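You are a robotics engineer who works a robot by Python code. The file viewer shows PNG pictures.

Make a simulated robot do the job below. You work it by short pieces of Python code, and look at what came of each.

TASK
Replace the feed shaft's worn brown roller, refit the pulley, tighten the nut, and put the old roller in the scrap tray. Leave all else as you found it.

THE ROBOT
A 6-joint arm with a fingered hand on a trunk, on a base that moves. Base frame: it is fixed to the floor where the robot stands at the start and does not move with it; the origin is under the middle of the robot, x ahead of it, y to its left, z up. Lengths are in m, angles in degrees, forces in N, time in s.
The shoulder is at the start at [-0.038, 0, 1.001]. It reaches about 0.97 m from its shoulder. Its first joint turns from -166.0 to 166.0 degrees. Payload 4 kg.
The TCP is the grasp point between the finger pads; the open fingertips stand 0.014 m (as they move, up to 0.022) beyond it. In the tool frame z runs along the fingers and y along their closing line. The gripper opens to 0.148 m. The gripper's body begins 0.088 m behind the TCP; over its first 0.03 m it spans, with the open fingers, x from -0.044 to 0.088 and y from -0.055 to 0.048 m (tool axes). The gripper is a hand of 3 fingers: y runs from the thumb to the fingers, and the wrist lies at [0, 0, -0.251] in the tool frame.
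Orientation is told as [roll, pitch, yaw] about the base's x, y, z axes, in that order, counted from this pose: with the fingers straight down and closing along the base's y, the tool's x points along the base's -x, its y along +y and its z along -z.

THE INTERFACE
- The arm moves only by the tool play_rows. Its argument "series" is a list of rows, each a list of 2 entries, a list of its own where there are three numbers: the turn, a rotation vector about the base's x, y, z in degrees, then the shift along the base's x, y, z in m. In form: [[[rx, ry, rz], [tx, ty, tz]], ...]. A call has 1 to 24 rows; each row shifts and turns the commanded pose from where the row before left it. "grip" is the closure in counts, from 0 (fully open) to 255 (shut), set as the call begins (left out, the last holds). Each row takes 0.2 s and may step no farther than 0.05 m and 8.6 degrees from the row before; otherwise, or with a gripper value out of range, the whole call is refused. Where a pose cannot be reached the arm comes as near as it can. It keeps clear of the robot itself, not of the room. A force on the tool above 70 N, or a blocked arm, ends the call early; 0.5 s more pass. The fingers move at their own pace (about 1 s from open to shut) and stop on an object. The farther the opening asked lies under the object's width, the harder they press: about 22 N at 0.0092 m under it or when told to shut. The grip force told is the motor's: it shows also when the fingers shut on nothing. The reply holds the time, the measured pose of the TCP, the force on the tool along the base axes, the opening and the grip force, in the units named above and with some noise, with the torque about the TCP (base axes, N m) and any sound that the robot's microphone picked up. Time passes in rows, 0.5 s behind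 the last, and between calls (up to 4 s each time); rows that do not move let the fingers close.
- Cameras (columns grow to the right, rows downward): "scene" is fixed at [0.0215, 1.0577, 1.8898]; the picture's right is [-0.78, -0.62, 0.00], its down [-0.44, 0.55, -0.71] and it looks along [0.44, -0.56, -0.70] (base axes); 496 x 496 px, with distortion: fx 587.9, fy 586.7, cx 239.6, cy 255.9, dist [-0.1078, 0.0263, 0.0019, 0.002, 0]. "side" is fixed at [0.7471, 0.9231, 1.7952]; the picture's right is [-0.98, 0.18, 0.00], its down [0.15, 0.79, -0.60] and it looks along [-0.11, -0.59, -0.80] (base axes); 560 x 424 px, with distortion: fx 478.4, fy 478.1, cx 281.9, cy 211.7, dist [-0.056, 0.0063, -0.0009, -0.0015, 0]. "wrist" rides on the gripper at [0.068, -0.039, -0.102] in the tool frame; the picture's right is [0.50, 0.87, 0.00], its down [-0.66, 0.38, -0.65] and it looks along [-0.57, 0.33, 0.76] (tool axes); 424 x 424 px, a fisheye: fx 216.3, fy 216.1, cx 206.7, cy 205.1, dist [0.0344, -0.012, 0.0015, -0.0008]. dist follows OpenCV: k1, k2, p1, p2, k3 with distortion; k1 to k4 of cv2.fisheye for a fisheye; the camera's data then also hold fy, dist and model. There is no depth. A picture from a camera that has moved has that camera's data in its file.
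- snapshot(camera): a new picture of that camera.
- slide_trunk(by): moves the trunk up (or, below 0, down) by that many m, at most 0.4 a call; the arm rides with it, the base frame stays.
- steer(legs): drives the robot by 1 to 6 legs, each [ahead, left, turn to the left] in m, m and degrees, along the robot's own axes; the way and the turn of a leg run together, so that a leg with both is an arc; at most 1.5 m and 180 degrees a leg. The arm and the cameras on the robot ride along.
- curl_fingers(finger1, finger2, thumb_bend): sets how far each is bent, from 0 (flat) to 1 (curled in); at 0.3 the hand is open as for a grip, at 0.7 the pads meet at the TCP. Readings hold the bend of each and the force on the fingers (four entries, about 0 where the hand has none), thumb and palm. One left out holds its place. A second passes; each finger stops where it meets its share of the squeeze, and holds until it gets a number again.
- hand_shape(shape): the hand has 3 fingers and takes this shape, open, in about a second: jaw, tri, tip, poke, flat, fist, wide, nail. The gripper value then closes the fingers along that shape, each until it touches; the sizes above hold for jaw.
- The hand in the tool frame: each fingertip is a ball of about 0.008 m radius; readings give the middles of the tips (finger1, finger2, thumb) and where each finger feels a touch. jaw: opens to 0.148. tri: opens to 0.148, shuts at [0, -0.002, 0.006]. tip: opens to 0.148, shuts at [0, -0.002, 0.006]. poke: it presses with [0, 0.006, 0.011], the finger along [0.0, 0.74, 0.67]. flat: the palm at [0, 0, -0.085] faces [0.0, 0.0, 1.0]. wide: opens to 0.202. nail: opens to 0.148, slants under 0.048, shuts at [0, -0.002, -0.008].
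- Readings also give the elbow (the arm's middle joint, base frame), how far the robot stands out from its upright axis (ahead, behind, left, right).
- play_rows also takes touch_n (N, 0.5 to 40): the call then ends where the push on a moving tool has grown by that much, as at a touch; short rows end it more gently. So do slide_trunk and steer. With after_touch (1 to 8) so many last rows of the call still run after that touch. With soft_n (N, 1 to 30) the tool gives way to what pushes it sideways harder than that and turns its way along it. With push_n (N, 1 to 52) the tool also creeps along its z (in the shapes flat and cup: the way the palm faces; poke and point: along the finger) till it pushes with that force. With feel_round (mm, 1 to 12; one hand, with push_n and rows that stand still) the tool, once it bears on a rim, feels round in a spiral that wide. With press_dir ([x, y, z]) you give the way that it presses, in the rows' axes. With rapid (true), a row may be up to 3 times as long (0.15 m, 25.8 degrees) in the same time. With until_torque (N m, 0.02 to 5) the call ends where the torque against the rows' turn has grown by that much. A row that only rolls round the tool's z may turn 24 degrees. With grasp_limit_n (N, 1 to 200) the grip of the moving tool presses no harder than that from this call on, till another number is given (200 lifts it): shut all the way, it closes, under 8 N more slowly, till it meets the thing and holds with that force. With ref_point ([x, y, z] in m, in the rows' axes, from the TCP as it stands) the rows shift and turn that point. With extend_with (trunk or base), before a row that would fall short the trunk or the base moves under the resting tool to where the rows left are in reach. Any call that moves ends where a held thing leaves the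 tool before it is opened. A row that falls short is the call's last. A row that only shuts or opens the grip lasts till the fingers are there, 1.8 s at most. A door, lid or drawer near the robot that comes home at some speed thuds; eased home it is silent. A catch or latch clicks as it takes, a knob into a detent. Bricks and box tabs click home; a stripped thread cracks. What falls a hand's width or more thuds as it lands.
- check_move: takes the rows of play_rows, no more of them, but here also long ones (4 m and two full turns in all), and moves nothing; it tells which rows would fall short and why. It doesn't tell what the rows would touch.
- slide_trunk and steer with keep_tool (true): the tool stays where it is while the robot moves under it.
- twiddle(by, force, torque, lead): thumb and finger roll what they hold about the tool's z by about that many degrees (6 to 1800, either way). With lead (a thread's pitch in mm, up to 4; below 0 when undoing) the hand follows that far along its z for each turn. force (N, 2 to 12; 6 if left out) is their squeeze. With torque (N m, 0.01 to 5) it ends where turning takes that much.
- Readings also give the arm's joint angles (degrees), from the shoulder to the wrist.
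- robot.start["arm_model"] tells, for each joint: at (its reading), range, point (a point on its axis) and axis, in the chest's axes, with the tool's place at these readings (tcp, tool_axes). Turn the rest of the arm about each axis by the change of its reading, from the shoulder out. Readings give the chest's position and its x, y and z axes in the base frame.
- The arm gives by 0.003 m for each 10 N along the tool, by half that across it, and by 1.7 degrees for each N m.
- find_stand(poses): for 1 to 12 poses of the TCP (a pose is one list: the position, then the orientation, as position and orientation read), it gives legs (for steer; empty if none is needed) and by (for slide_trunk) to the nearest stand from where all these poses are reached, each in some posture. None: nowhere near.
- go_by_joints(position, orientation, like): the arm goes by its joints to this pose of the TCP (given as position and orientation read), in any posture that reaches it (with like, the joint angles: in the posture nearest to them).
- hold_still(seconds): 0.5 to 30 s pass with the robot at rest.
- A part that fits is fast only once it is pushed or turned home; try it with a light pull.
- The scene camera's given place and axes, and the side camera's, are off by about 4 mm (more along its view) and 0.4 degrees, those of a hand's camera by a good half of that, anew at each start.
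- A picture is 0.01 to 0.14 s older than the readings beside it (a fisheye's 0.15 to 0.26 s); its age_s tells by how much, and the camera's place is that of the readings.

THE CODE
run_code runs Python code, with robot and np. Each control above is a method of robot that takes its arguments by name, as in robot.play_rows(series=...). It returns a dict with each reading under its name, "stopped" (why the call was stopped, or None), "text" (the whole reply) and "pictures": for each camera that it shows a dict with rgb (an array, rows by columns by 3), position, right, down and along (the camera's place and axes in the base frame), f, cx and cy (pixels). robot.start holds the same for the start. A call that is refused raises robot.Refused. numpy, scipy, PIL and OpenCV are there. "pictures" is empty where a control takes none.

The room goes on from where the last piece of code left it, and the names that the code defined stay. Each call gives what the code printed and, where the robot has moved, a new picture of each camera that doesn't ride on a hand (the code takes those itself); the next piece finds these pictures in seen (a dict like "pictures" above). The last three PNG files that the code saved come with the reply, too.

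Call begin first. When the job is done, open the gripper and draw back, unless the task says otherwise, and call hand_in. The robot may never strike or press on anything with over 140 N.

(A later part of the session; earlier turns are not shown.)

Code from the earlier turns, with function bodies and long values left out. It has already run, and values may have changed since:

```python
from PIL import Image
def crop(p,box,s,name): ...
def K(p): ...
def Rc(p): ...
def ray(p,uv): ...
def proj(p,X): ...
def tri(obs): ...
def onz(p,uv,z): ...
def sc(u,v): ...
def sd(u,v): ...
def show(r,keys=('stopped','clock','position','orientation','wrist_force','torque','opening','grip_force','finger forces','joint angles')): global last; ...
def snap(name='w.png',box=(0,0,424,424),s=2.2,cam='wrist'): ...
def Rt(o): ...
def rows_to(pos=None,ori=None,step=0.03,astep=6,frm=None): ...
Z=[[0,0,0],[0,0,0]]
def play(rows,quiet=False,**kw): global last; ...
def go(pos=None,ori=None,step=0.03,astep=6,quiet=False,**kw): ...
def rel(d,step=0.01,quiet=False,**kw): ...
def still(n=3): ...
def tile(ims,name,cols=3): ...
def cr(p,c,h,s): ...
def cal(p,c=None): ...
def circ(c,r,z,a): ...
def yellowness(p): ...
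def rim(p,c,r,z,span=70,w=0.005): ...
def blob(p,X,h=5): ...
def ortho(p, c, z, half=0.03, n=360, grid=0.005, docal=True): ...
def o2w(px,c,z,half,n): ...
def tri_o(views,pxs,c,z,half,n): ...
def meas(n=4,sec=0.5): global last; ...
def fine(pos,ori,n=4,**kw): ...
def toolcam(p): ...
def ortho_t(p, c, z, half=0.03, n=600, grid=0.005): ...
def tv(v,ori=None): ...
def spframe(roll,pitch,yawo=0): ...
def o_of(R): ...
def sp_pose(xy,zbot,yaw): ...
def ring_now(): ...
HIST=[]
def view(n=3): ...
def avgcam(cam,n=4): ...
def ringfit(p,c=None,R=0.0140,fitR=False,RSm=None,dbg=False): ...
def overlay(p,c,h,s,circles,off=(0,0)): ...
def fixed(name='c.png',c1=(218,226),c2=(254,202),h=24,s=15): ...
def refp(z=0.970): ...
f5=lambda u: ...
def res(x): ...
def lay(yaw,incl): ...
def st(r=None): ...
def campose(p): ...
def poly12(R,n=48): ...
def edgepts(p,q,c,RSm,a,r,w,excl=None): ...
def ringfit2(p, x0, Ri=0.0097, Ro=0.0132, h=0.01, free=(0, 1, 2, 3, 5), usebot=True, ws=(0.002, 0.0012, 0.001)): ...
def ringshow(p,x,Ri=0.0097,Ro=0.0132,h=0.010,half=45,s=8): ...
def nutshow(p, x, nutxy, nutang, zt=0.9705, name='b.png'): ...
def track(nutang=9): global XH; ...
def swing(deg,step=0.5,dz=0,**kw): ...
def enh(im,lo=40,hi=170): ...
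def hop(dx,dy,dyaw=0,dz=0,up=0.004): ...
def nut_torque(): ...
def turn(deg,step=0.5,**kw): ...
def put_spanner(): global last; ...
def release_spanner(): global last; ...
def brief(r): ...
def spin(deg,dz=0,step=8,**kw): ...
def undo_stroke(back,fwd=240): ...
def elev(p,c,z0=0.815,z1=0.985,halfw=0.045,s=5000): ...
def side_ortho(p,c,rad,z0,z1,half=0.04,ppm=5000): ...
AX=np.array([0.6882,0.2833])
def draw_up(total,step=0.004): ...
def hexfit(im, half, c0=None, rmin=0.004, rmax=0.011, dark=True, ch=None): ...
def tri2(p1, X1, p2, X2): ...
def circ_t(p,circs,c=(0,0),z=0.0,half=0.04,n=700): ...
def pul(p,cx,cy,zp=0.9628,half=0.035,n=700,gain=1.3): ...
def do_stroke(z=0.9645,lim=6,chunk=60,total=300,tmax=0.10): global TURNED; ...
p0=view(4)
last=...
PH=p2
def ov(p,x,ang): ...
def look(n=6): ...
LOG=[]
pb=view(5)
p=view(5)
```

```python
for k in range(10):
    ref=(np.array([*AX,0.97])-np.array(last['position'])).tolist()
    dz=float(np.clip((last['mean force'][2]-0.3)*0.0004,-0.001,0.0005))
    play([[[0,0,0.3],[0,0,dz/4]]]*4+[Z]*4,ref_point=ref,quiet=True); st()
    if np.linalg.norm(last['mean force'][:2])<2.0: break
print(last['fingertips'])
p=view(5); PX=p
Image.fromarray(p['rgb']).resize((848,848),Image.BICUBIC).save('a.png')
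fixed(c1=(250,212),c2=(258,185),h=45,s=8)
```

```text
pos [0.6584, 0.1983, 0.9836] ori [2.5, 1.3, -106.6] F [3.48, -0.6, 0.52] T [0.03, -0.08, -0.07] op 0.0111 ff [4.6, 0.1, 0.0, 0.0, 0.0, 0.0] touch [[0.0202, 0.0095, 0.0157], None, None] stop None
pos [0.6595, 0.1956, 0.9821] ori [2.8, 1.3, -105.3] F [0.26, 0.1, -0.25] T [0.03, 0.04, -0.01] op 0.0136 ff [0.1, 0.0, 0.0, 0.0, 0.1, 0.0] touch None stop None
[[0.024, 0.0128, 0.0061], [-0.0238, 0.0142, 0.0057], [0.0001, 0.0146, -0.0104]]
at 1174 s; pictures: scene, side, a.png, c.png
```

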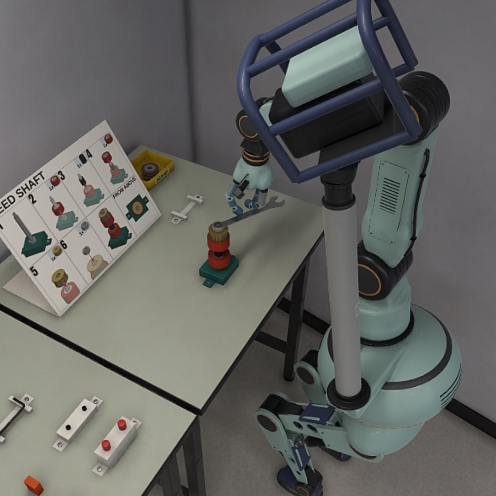

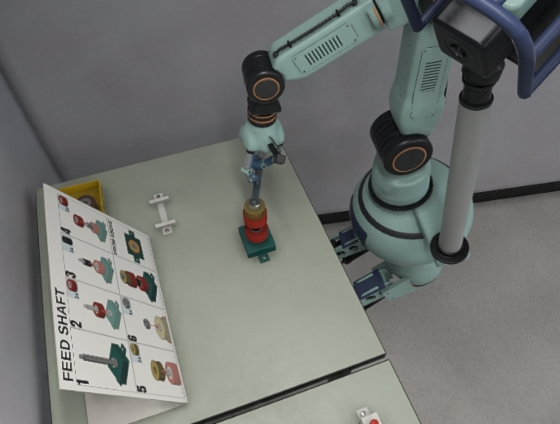

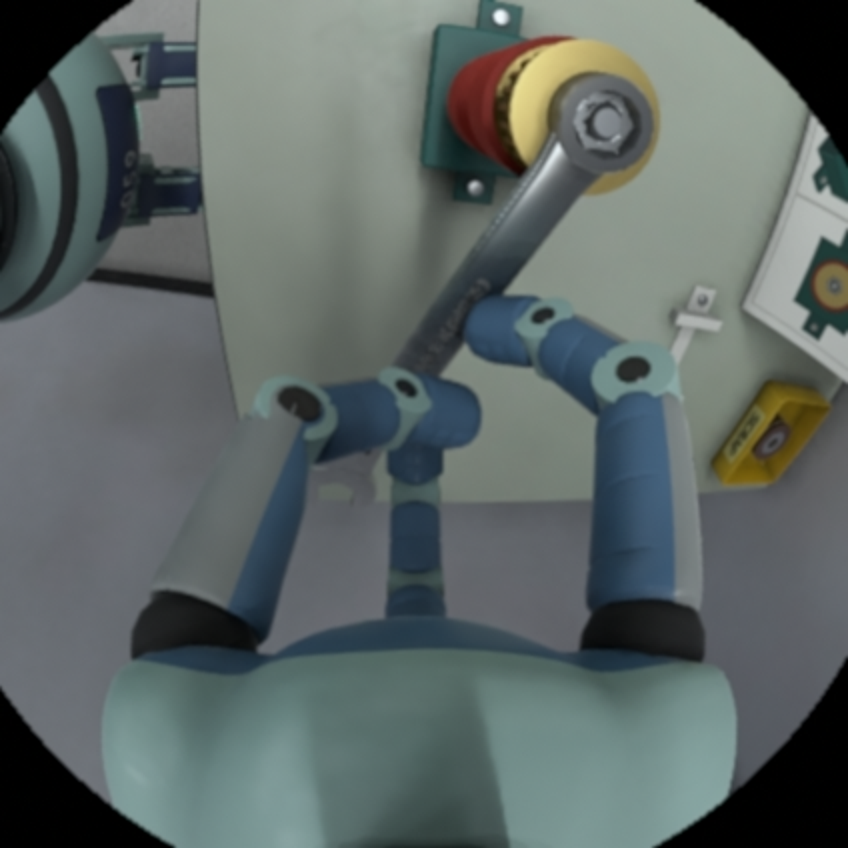

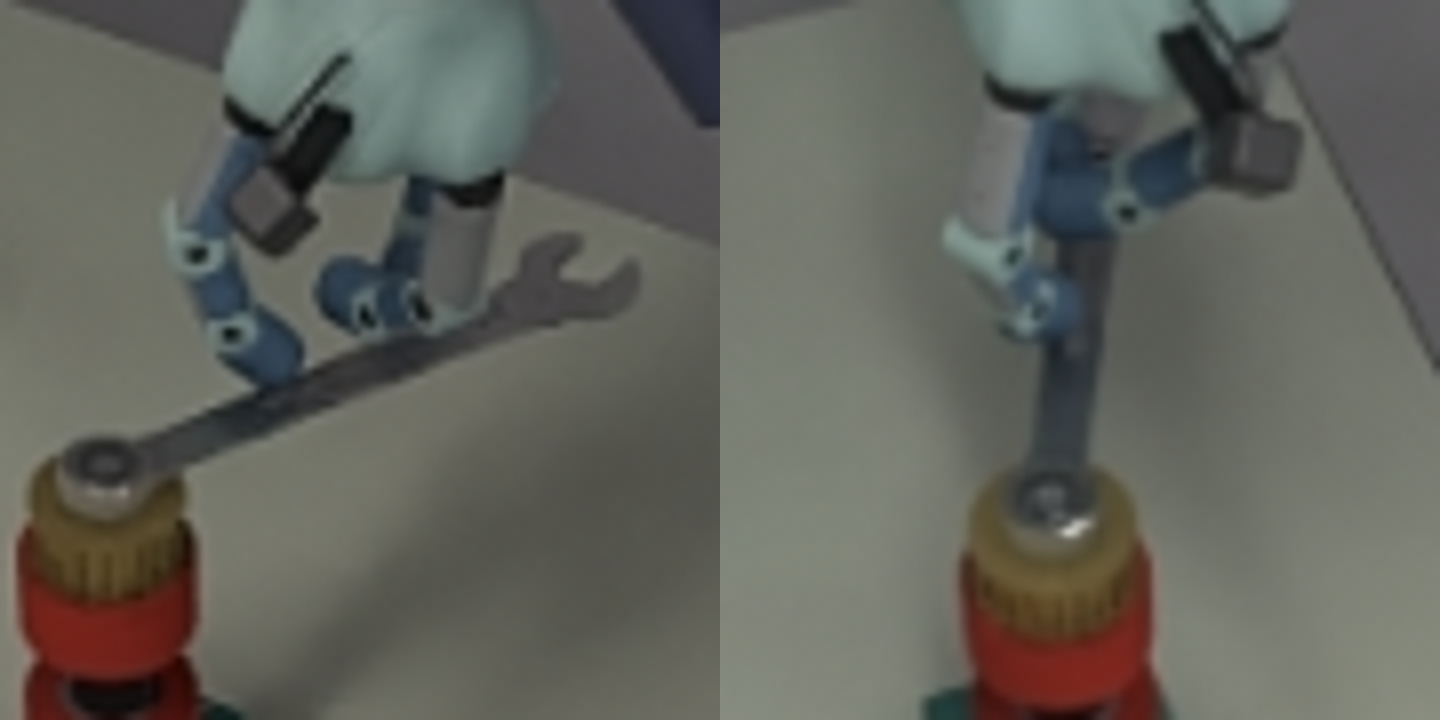

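```python
r=rel([0,0,0.008],step=0.004,quiet=True)
last=robot.curl_fingers(thumb_bend=0.55); st()
r=go([0.6665,0.1945,0.992],[0,0,-102],step=0.004,astep=2,quiet=True); still(1); st(); print(last['fingertips'])
p=view(5); Q1=p
SC=avgcam('scene'); SD=avgcam('side')
ortho(p,[0.665,0.19],0.966,0.115,920,0.01).save('a.png')
tile([cr(SC,(250,212),45,8),cr(SD,(258,185),45,8)],'c.png',2)
```

```text
pos [0.6605, 0.1967, 0.9903] ori [2.8, 1.3, -105.3] F [0.03, 0.11, 0.17] T [0.02, 0.0, -0.01] op 0.023 ff [0.1, 0.1, 0.0, 0.0, 0.0, 0.0] touch None stop None
pos [0.665, 0.1942, 0.9911] ori [-0.2, 0.0, -101.7] F [0.14, -0.3, 0.28] T [0.0, -0.02, 0.01] op 0.0391 ff [0.0, 0.0, 0.0, 0.0, 0.0, 0.0] touch None stop None
[[0.024, 0.0128, 0.0061], [-0.0238, 0.0142, 0.0057], [0.0008, -0.0364, 0.006]]
at 1178 s; pictures: scene, side, a.png, c.png
```

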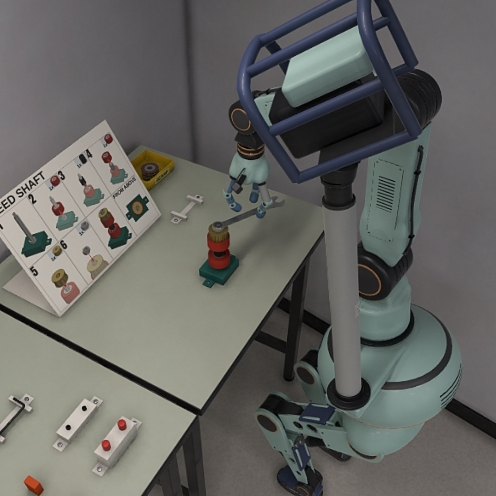

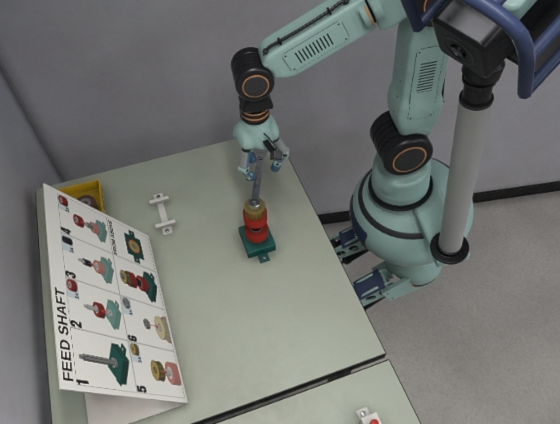

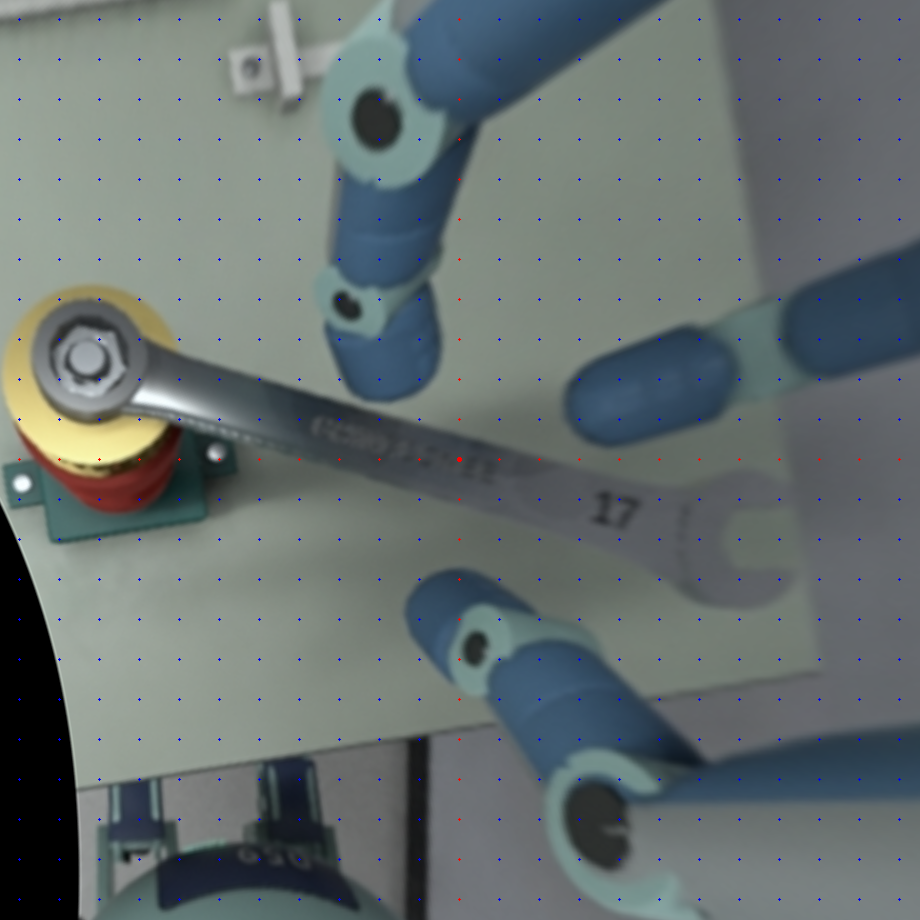

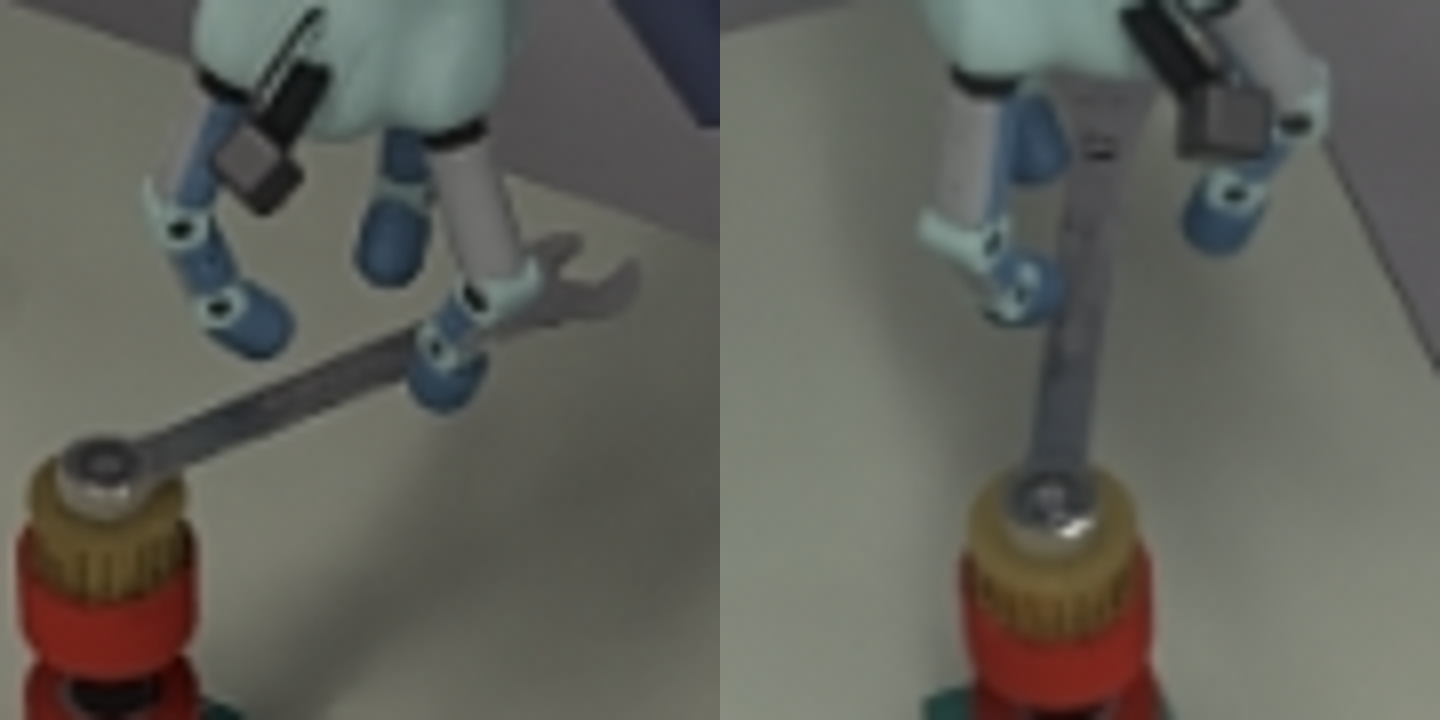

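```python
def rig(yaw,pitch,roll,ringtool,ringworld):
    o=[roll,pitch,yaw]; return np.array(ringworld)-Rt(o)@np.array(ringtool),o
RW=[0.6882,0.2830,0.9745]
pos,ori=rig(-104.2,6.2,0.0,[0.0920,-0.006,0.025],RW); print(pos,ori)
go(pos,ori,step=0.004,astep=2,quiet=True); still(1); st()
p=view(5); Q2=p
ref=[q for q in HIST if abs(q['tcp'][2]-0.8605)<2e-4 and abs(q['tcp'][0]-0.9105)<2e-4][-1]
tile([ortho_t(ref,(0.0,0),0.027,half=0.11,n=770,grid=0.01),ortho_t(p,(0.0,0),0.027,half=0.11,n=770,grid=0.01)],'a.png',2)
tile([ortho(Q1,AX,0.971,half=0.02,n=600,grid=0.005),ortho(Q2,AX,0.971,half=0.02,n=600,grid=0.005)],'b.png',2)
```

```text
[0.6709 0.1902 0.9894] [0.0, 6.2, -104.2]
pos [0.6716, 0.19, 0.9901] ori [0.1, 6.1, -104.6] F [-0.18, -0.18, -0.07] T [-0.02, 0.01, 0.03] op 0.0391 ff [0.0, 0.0, 0.0, 0.1, 0.1, 0.0] touch None stop None
at 1179 s; pictures: scene, side, a.png, b.png
```

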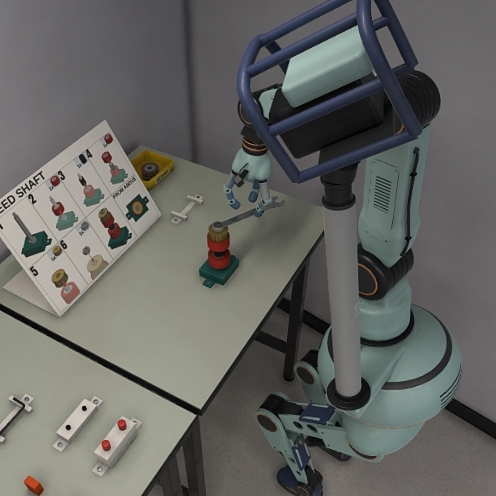

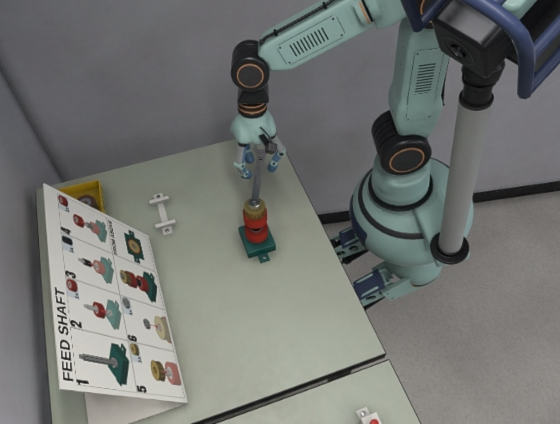

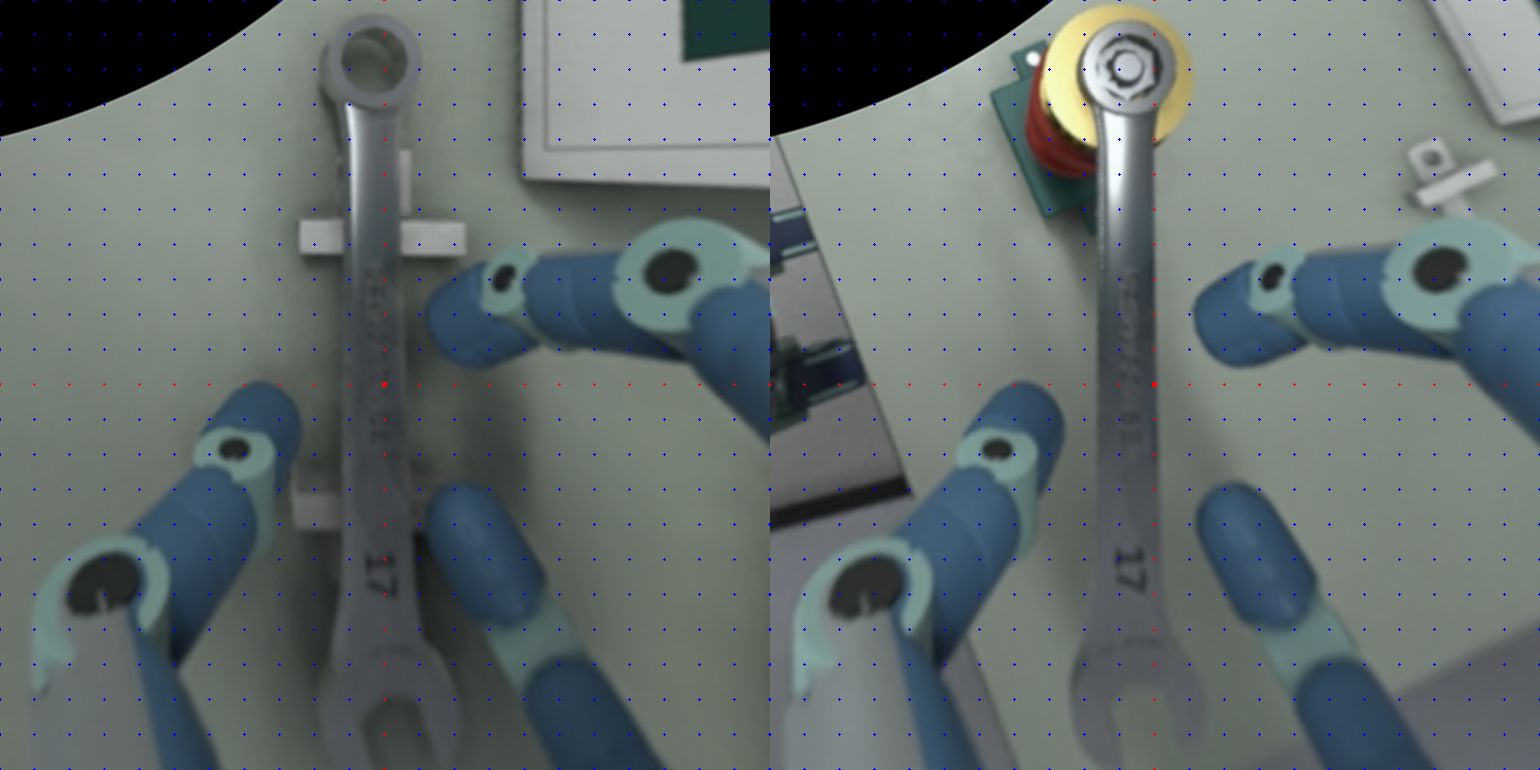

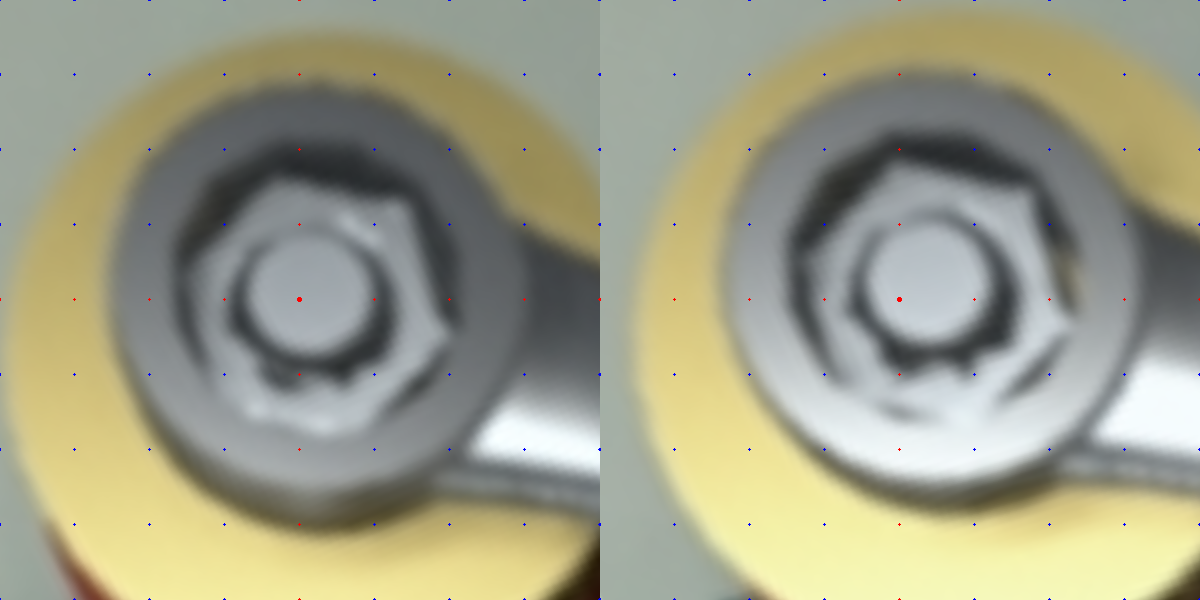

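```python
pos=np.array(last['position'])+tv([-0.001,0,0.022])
go(pos,[0,6.9,-104.3],step=0.004,quiet=True,touch_n=2.5); still(2); st()
last=robot.curl_fingers(finger1=0.61,finger2=0.61,thumb_bend=0.58); st()
p=view(4); Q3=p
tile([ortho_t(p0,(0.0,0),0.007,half=0.11,n=770,grid=0.01),ortho_t(p,(0.0,0),0.007,half=0.11,n=770,grid=0.01)],'a.png',2)
def swg(deg,dz=0,n=4):
    ref=(np.array([*AX,0.968])-np.array(last['position'])).tolist()
    r=play([[[0,0,deg/n],[0,0,dz/n]]]*n+[Z]*4,ref_point=ref,quiet=True); st(); print('    Tnut',nut_torque()[0]); return r
for k in range(8):
    swg(-1.0)
    if nut_torque()[0]>0.15: break
print(last['fingertips'])
fixed(c1=(250,212),c2=(258,185),h=45,s=8)
```

```text
pos [0.673, 0.1922, 0.9663] ori [-0.1, 6.8, -104.1] F [-0.35, -0.2, -0.01] T [-0.03, -0.03, 0.01] op 0.0391 ff [0.0, 0.0, 0.0, 0.0, 0.0, 0.1] touch None stop None
pos [0.673, 0.1922, 0.9664] ori [-0.1, 6.8, -104.1] F [0.11, -0.27, -0.1] T [0.0, -0.01, -0.03] op 0.0343 ff [0.0, 0.0, 0.0, 0.1, 0.0, 0.1] touch None stop None
pos [0.6707, 0.1921, 0.9671] ori [-0.2, 6.7, -105.0] F [0.07, 0.25, -0.21] T [-0.01, -0.01, 0.0] op 0.0343 ff [0.1, 0.0, 0.0, 0.0, 0.0, 0.0] touch None stop None
    Tnut 0.0
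pos [0.6682, 0.1922, 0.9684] ori [-0.1, 6.7, -106.1] F [0.41, -0.12, 0.1] T [0.02, 0.01, -0.01] op 0.0343 ff [0.0, 0.3, 0.0, 0.0, 0.0, 0.0] touch None stop None
    Tnut 0.03
pos [0.667, 0.1932, 0.9685] ori [0.0, 6.7, -106.9] F [2.52, -0.82, 0.61] T [-0.03, -0.02, 0.06] op 0.0342 ff [0.1, 2.0, 0.0, 0.0, 0.0, 0.0] touch [None, [-0.0215, 0.0059, 0.0043], None] stop None
    Tnut 0.3
[[0.0221, 0.0114, 0.0058], [-0.0217, 0.0124, 0.0054], [0.0006, -0.0319, 0.0065]]
at 1188 s; pictures: scene, side, a.png, c.png
```

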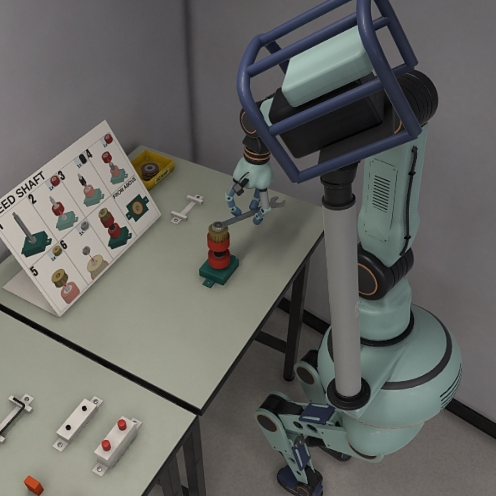

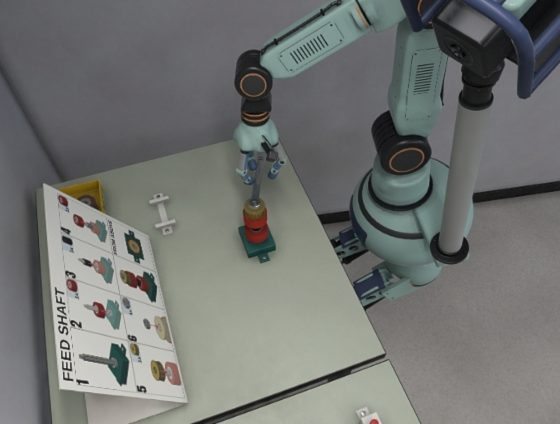

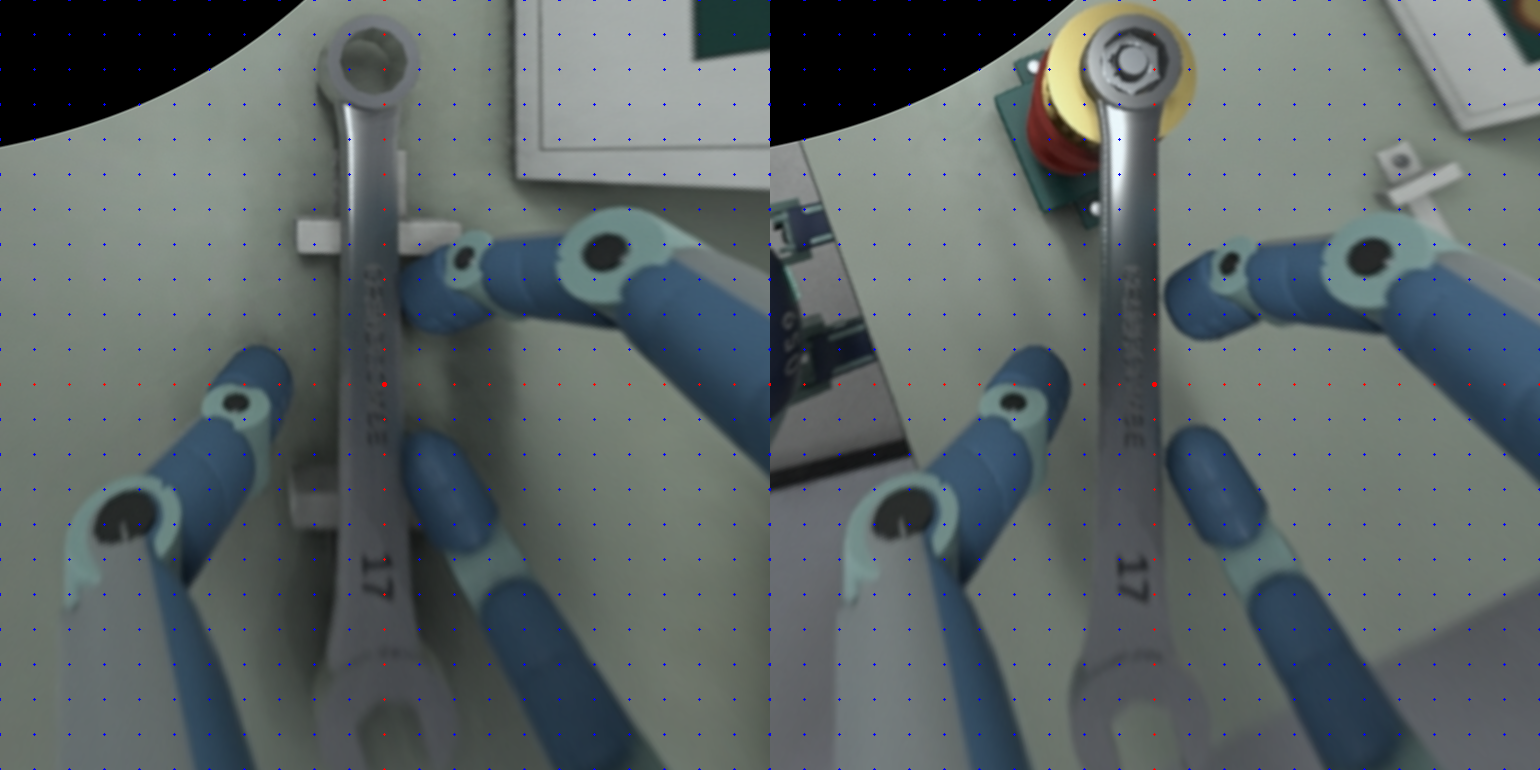

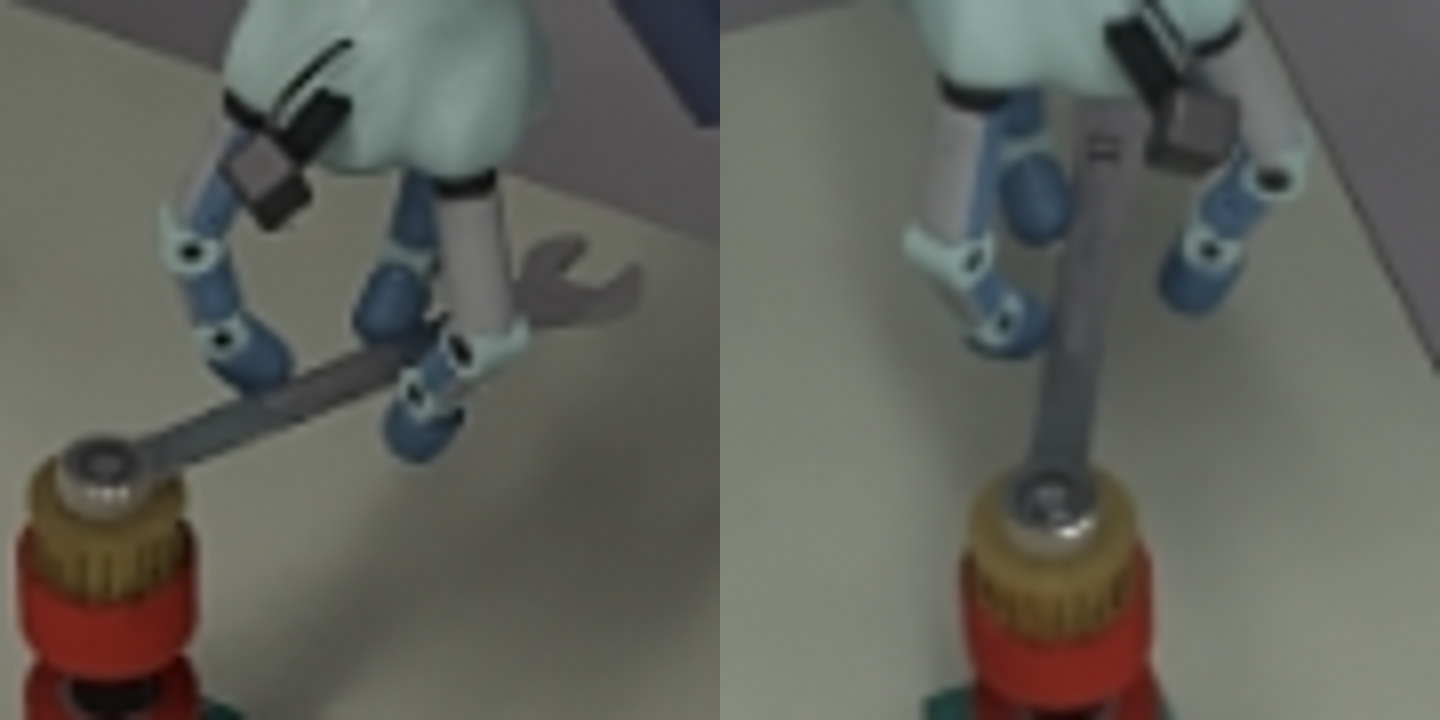

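```python
def follow(nit=3,Tt=0.12):
    for i in range(nit):
        F=np.array(last.get('mean force',last['wrist_force'])); ty=tv([0,1,0]); fy=F@ty-Tt/0.092
        ff=last['finger forces']
        d=float(np.clip(fy*0.0005,-0.002,0.002)); dy=float(np.clip((ff[1]-ff[0])*0.25,-1,1)) if ff[4]>2 else 0
        if abs(d)<0.0005 and abs(dy)<0.4: break
        play([[[0,0,dy/2],(ty*d/2).tolist()]]*2+[Z]*4,quiet=True); st(); print('    Tnut',nut_torque()[0])
for tb in (0.635,0.655,0.67,0.685,0.70):
    last=robot.curl_fingers(thumb_bend=tb); still(3); print('thumb',tb); st(); print('    Tnut',nut_torque()[0])
    follow()
print(last['fingertips'],last['bend'])
p=view(4); Q4=p
tile([ortho_t(PH,(0.0,0),0.007,half=0.11,n=770,grid=0.01),ortho_t(p,(0.0,0),0.007,half=0.11,n=770,grid=0.01)],'a.png',2)
```

```text
thumb 0.635
pos [0.6667, 0.193, 0.9683] ori [0.0, 6.7, -106.9] F [2.05, -1.13, 0.25] T [0.0, -0.02, 0.02] op 0.0248 ff [0.0, 2.0, 0.0, 0.0, 0.1, 0.1] touch [None, [-0.028, 0.0071, 0.0052], None] stop None
    Tnut 0.23
thumb 0.655
pos [0.6675, 0.1939, 0.9685] ori [0.0, 6.7, -106.7] F [0.6, 0.59, -0.24] T [0.0, -0.02, 0.12] op 0.0214 ff [0.8, 4.3, 0.0, 0.0, 4.8, 0.0] touch [[0.0211, 0.0052, 0.0069], [-0.0269, 0.0074, 0.0041], [0.0002, -0.0116, 0.0061]] stop None
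    Tnut 0.16
pos [0.6676, 0.194, 0.9685] ori [0.1, 6.7, -106.0] F [0.34, 0.43, -0.21] T [0.01, -0.04, 0.08] op 0.0215 ff [1.2, 4.1, 0.1, 0.1, 4.7, 0.0] touch [[0.021, 0.0051, 0.0074], [-0.027, 0.0072, 0.0053], [0.0001, -0.0123, 0.0061]] stop None
    Tnut 0.1
pos [0.6665, 0.1928, 0.9688] ori [0.0, 6.7, -105.5] F [1.66, -0.47, 0.27] T [0.03, 0.0, 0.09] op 0.0215 ff [0.8, 3.1, 0.1, 0.1, 2.2, 0.1] touch [[0.0203, 0.006, 0.0071], [-0.0244, 0.0072, 0.0053], [-0.0004, -0.0116, 0.007]] stop None
    Tnut 0.25
pos [0.6666, 0.1923, 0.969] ori [0.2, 6.7, -104.7] F [2.44, 0.25, 0.44] T [-0.05, -0.08, 0.08] op 0.0213 ff [1.5, 4.2, 0.0, 0.1, 3.5, 0.0] touch [[0.0204, 0.0059, 0.0067], [-0.0275, 0.0073, 0.0058], [0.0008, -0.0109, 0.0051]] stop None
    Tnut 0.3
thumb 0.67
pos [0.6658, 0.1933, 0.9674] ori [0.1, 6.9, -104.8] F [-0.5, -0.14, 0.33] T [0.02, -0.04, 0.05] op 0.023 ff [4.7, 5.9, 0.1, 0.0, 11.4, 0.0] touch [[0.0251, 0.007, 0.0057], [-0.0313, 0.0099, 0.0081], [-0.0002, -0.0101, 0.0075]] stop None
    Tnut 0.01
pos [0.666, 0.1936, 0.9671] ori [-0.1, 7.0, -104.7] F [0.46, -1.4, 0.11] T [0.03, -0.03, 0.05] op 0.025 ff [5.0, 5.7, 0.0, 0.1, 10.7, 0.1] touch [[0.0279, 0.0069, 0.0071], [-0.0305, 0.0072, 0.0072], [-0.0004, -0.0101, 0.006]] stop None
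    Tnut 0.12
thumb 0.685
pos [0.6653, 0.1938, 0.9672] ori [-0.2, 7.0, -104.7] F [-0.73, 0.4, 0.69] T [0.01, -0.04, 0.07] op 0.028 ff [5.0, 6.5, 0.1, 0.0, 13.5, 0.0] touch [[0.0319, 0.0075, 0.0088], [-0.0314, 0.0091, 0.0078], [0.0003, -0.0094, 0.0081]] stop None
    Tnut -0.0
pos [0.6648, 0.1935, 0.9682] ori [0.0, 7.0, -104.0] F [-1.08, 0.43, -0.01] T [-0.02, -0.03, -0.01] op 0.028 ff [5.4, 6.2, 0.0, 0.1, 13.3, 0.1] touch [[0.0322, 0.009, 0.0094], [-0.031, 0.0097, 0.0068], [0.0009, -0.0087, 0.0073]] stop None
    Tnut -0.12
pos [0.6643, 0.1938, 0.9677] ori [0.0, 7.0, -104.1] F [0.44, 1.65, -0.41] T [0.01, -0.06, 0.02] op 0.0283 ff [5.7, 6.5, 0.0, 0.0, 12.7, 0.0] touch [[0.032, 0.0111, 0.009], [-0.0312, 0.01, 0.0067], [0.0001, -0.0073, 0.0072]] stop None
    Tnut 0.02
pos [0.6643, 0.1943, 0.9678] ori [0.0, 7.0, -104.1] F [1.96, 0.64, 0.18] T [0.03, -0.06, 0.01] op 0.0283 ff [6.2, 6.6, 0.1, 0.0, 11.7, 0.0] touch [[0.0325, 0.01, 0.0094], [-0.0304, 0.0091, 0.0068], [0.0006, -0.0077, 0.0062]] stop None
    Tnut 0.17
thumb 0.7
pos [0.6626, 0.1947, 0.9667] ori [0.0, 7.1, -104.1] F [0.72, 0.85, 0.01] T [0.08, -0.06, 0.07] op 0.0277 ff [6.6, 7.3, 0.0, 0.1, 14.9, 0.0] touch [[0.0318, 0.0109, 0.0078], [-0.0313, 0.0123, 0.0052], [0.0004, -0.0065, 0.0057]] stop None
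    Tnut 0.11
[[0.0321, 0.0171, 0.0093], [-0.0303, 0.0164, 0.0079], [0.0, -0.0107, 0.0063]] [0.54, 0.55, 0.68]
at 1208 s; pictures: scene, side, a.png
```

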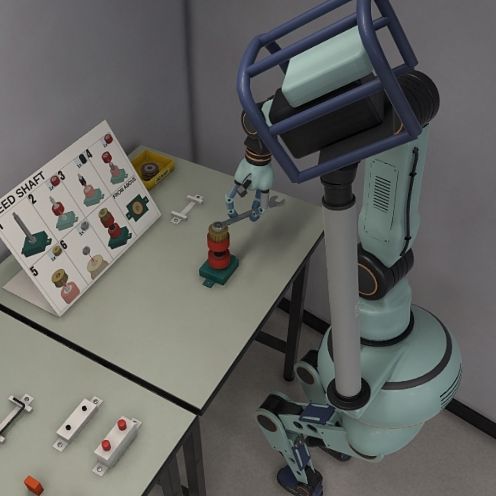

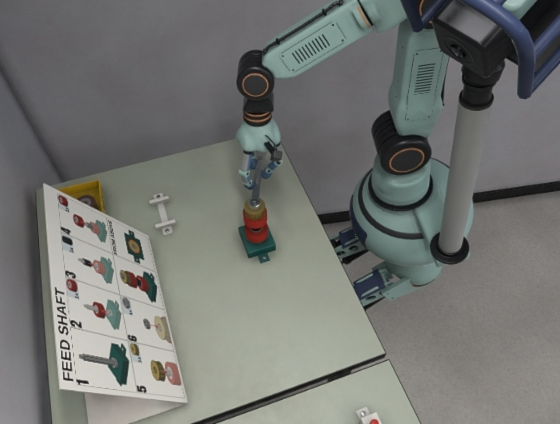

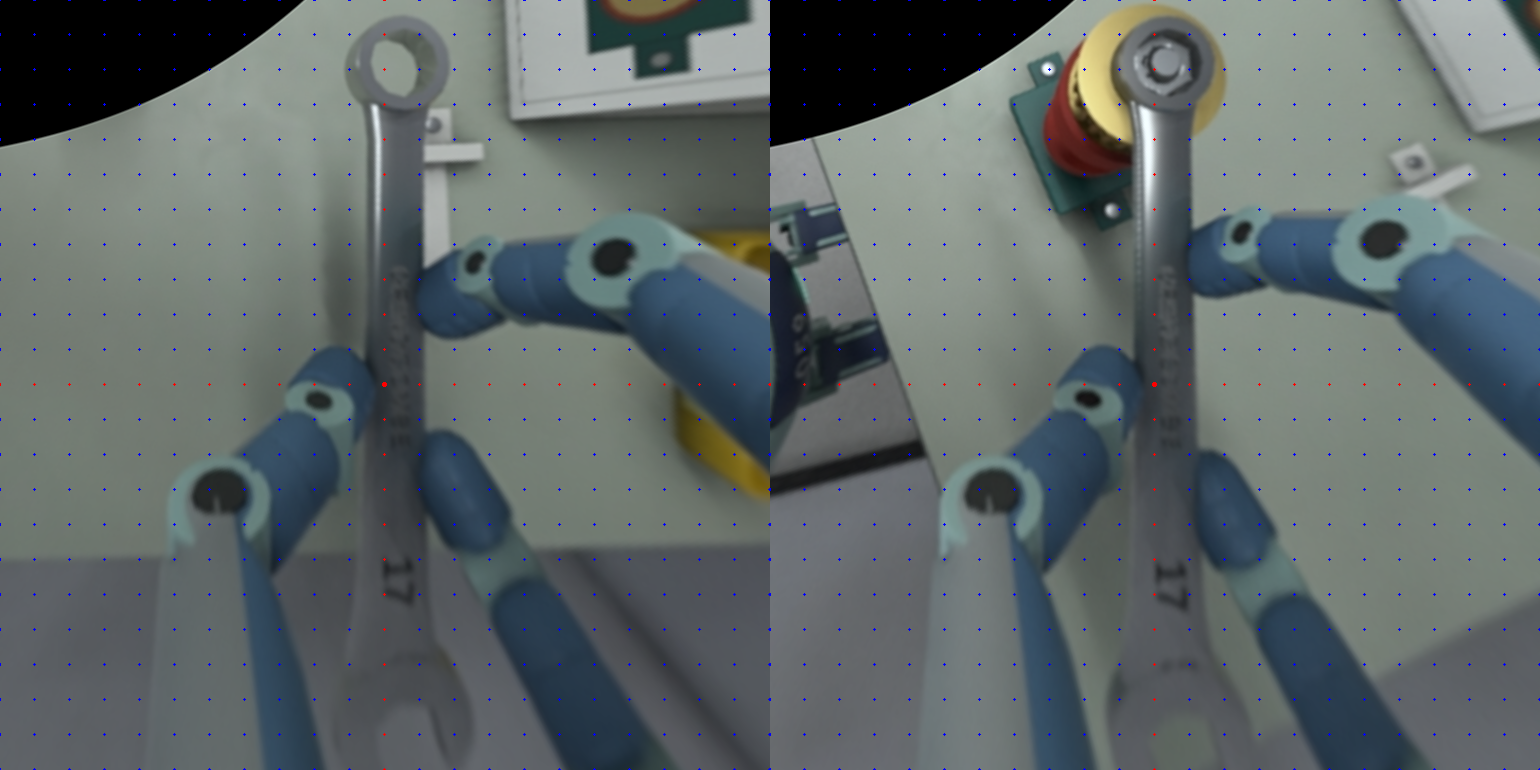

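```python
for fb in (0.63,0.65):
    last=robot.curl_fingers(finger1=fb,finger2=fb); still(3); print('fingers',fb,last['bend'],last['fingertips']); st(); print('    Tnut',nut_torque()[0])
    follow()
print(last['fingertips'],last['bend'])
p=view(4); Q4=p
tile([ortho_t(PH,(0.0,0),0.007,half=0.11,n=770,grid=0.01),ortho_t(p,(0.0,0),0.007,half=0.11,n=770,grid=0.01)],'a.png',2)
```

```text
fingers 0.63 [0.58, 0.58, 0.72] [[0.026, 0.0156, 0.0085], [-0.0257, 0.0135, 0.008], [-0.0002, -0.0032, 0.0043]]
pos [0.6628, 0.1945, 0.9667] ori [-0.1, 6.9, -103.5] F [-0.48, 0.71, -0.26] T [-0.08, -0.02, 0.0] op 0.0174 ff [2.9, 2.2, 0.1, 0.0, 5.8, 0.0] touch [[0.0312, 0.0118, -0.001], [-0.039, 0.0144, -0.0142], [0.0011, -0.0041, -0.007]] stop None
    Tnut -0.06
pos [0.6619, 0.1952, 0.9672] ori [-0.1, 6.8, -104.2] F [0.68, 0.42, 0.19] T [-0.05, 0.0, -0.01] op 0.0177 ff [3.0, 1.9, 0.0, 0.0, 4.9, 0.1] touch [[0.0315, 0.0132, -0.0009], [-0.0389, 0.0134, -0.0141], [0.0011, -0.0057, -0.0081]] stop None
    Tnut 0.04
fingers 0.65 [0.65, 0.65, 0.73] [[0.0128, 0.0117, 0.0054], [-0.0143, 0.0098, 0.0045], [-0.0006, -0.002, 0.0022]]
pos [0.662, 0.1951, 0.9673] ori [-0.1, 6.8, -104.2] F [1.24, 0.23, -0.12] T [-0.05, 0.01, -0.01] op 0.0044 ff [4.1, 1.6, 0.0, 0.0, 5.2, 0.1] touch [[0.0233, 0.0127, -0.0067], [-0.0314, 0.0119, -0.0176], [0.0009, -0.0062, -0.011]] stop None
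    Tnut 0.09
pos [0.6624, 0.1951, 0.967] ori [0.0, 6.8, -104.7] F [0.44, 0.05, 0.29] T [0.03, -0.01, -0.02] op 0.0041 ff [3.7, 1.8, 0.0, 0.0, 5.3, 0.0] touch [[0.0227, 0.0119, -0.0067], [-0.0307, 0.0136, -0.0189], [0.0012, -0.0056, -0.0119]] stop None
    Tnut 0.02
pos [0.662, 0.1956, 0.9674] ori [-0.1, 6.8, -105.4] F [0.84, -1.11, 0.33] T [-0.03, 0.02, -0.02] op 0.0037 ff [3.9, 1.9, 0.0, 0.0, 5.3, 0.1] touch [[0.023, 0.0115, -0.0054], [-0.0318, 0.0128, -0.0175], [0.001, -0.0059, -0.0115]] stop None
    Tnut 0.08
pos [0.662, 0.1956, 0.9674] ori [-0.1, 6.8, -105.4] F [0.49, -1.36, -0.11] T [-0.01, -0.03, -0.03] op 0.0037 ff [3.8, 1.9, 0.0, 0.1, 5.4, 0.0] touch [[0.0232, 0.0125, -0.0057], [-0.0321, 0.0136, -0.0182], [0.0006, -0.006, -0.0123]] stop None
    Tnut 0.05
[[0.0119, 0.012, 0.0065], [-0.0143, 0.0098, 0.0045], [-0.0006, -0.002, 0.0022]] [0.65, 0.65, 0.73]
at 1217 s; pictures: scene, side, a.png
```

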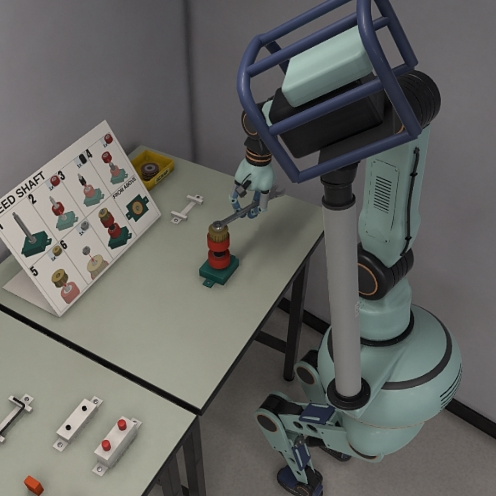

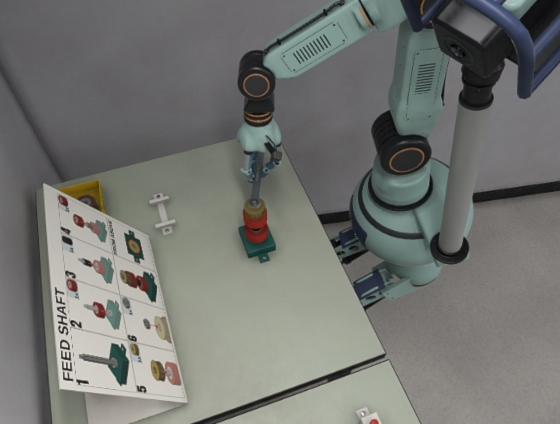

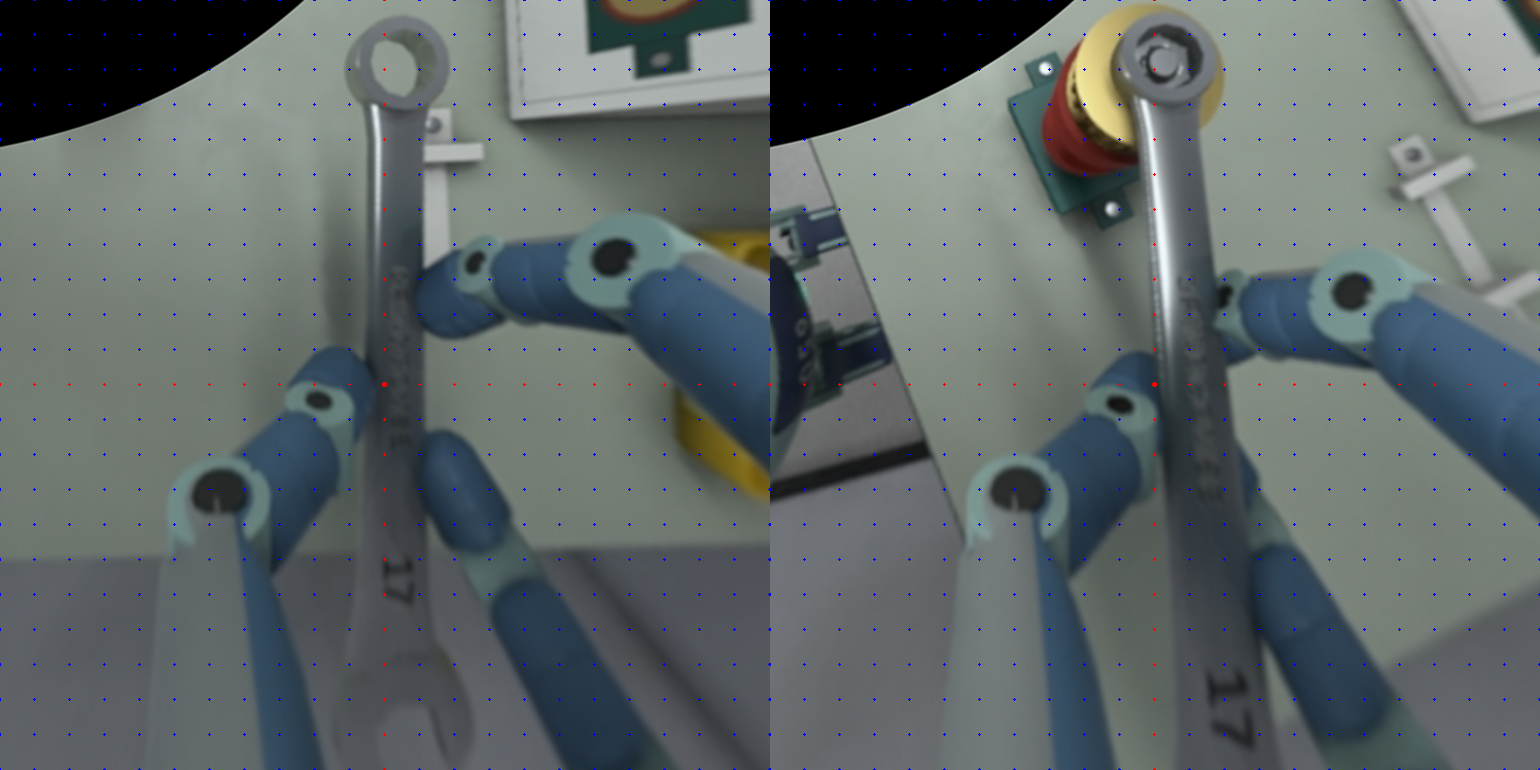

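```python
fixed(c1=(250,212),c2=(258,185),h=45,s=8)
ortho(Q4,AX,0.971,half=0.02,n=600,grid=0.005).save('b.png')
```

```text
at 1217 s; pictures: c.png, b.png
```

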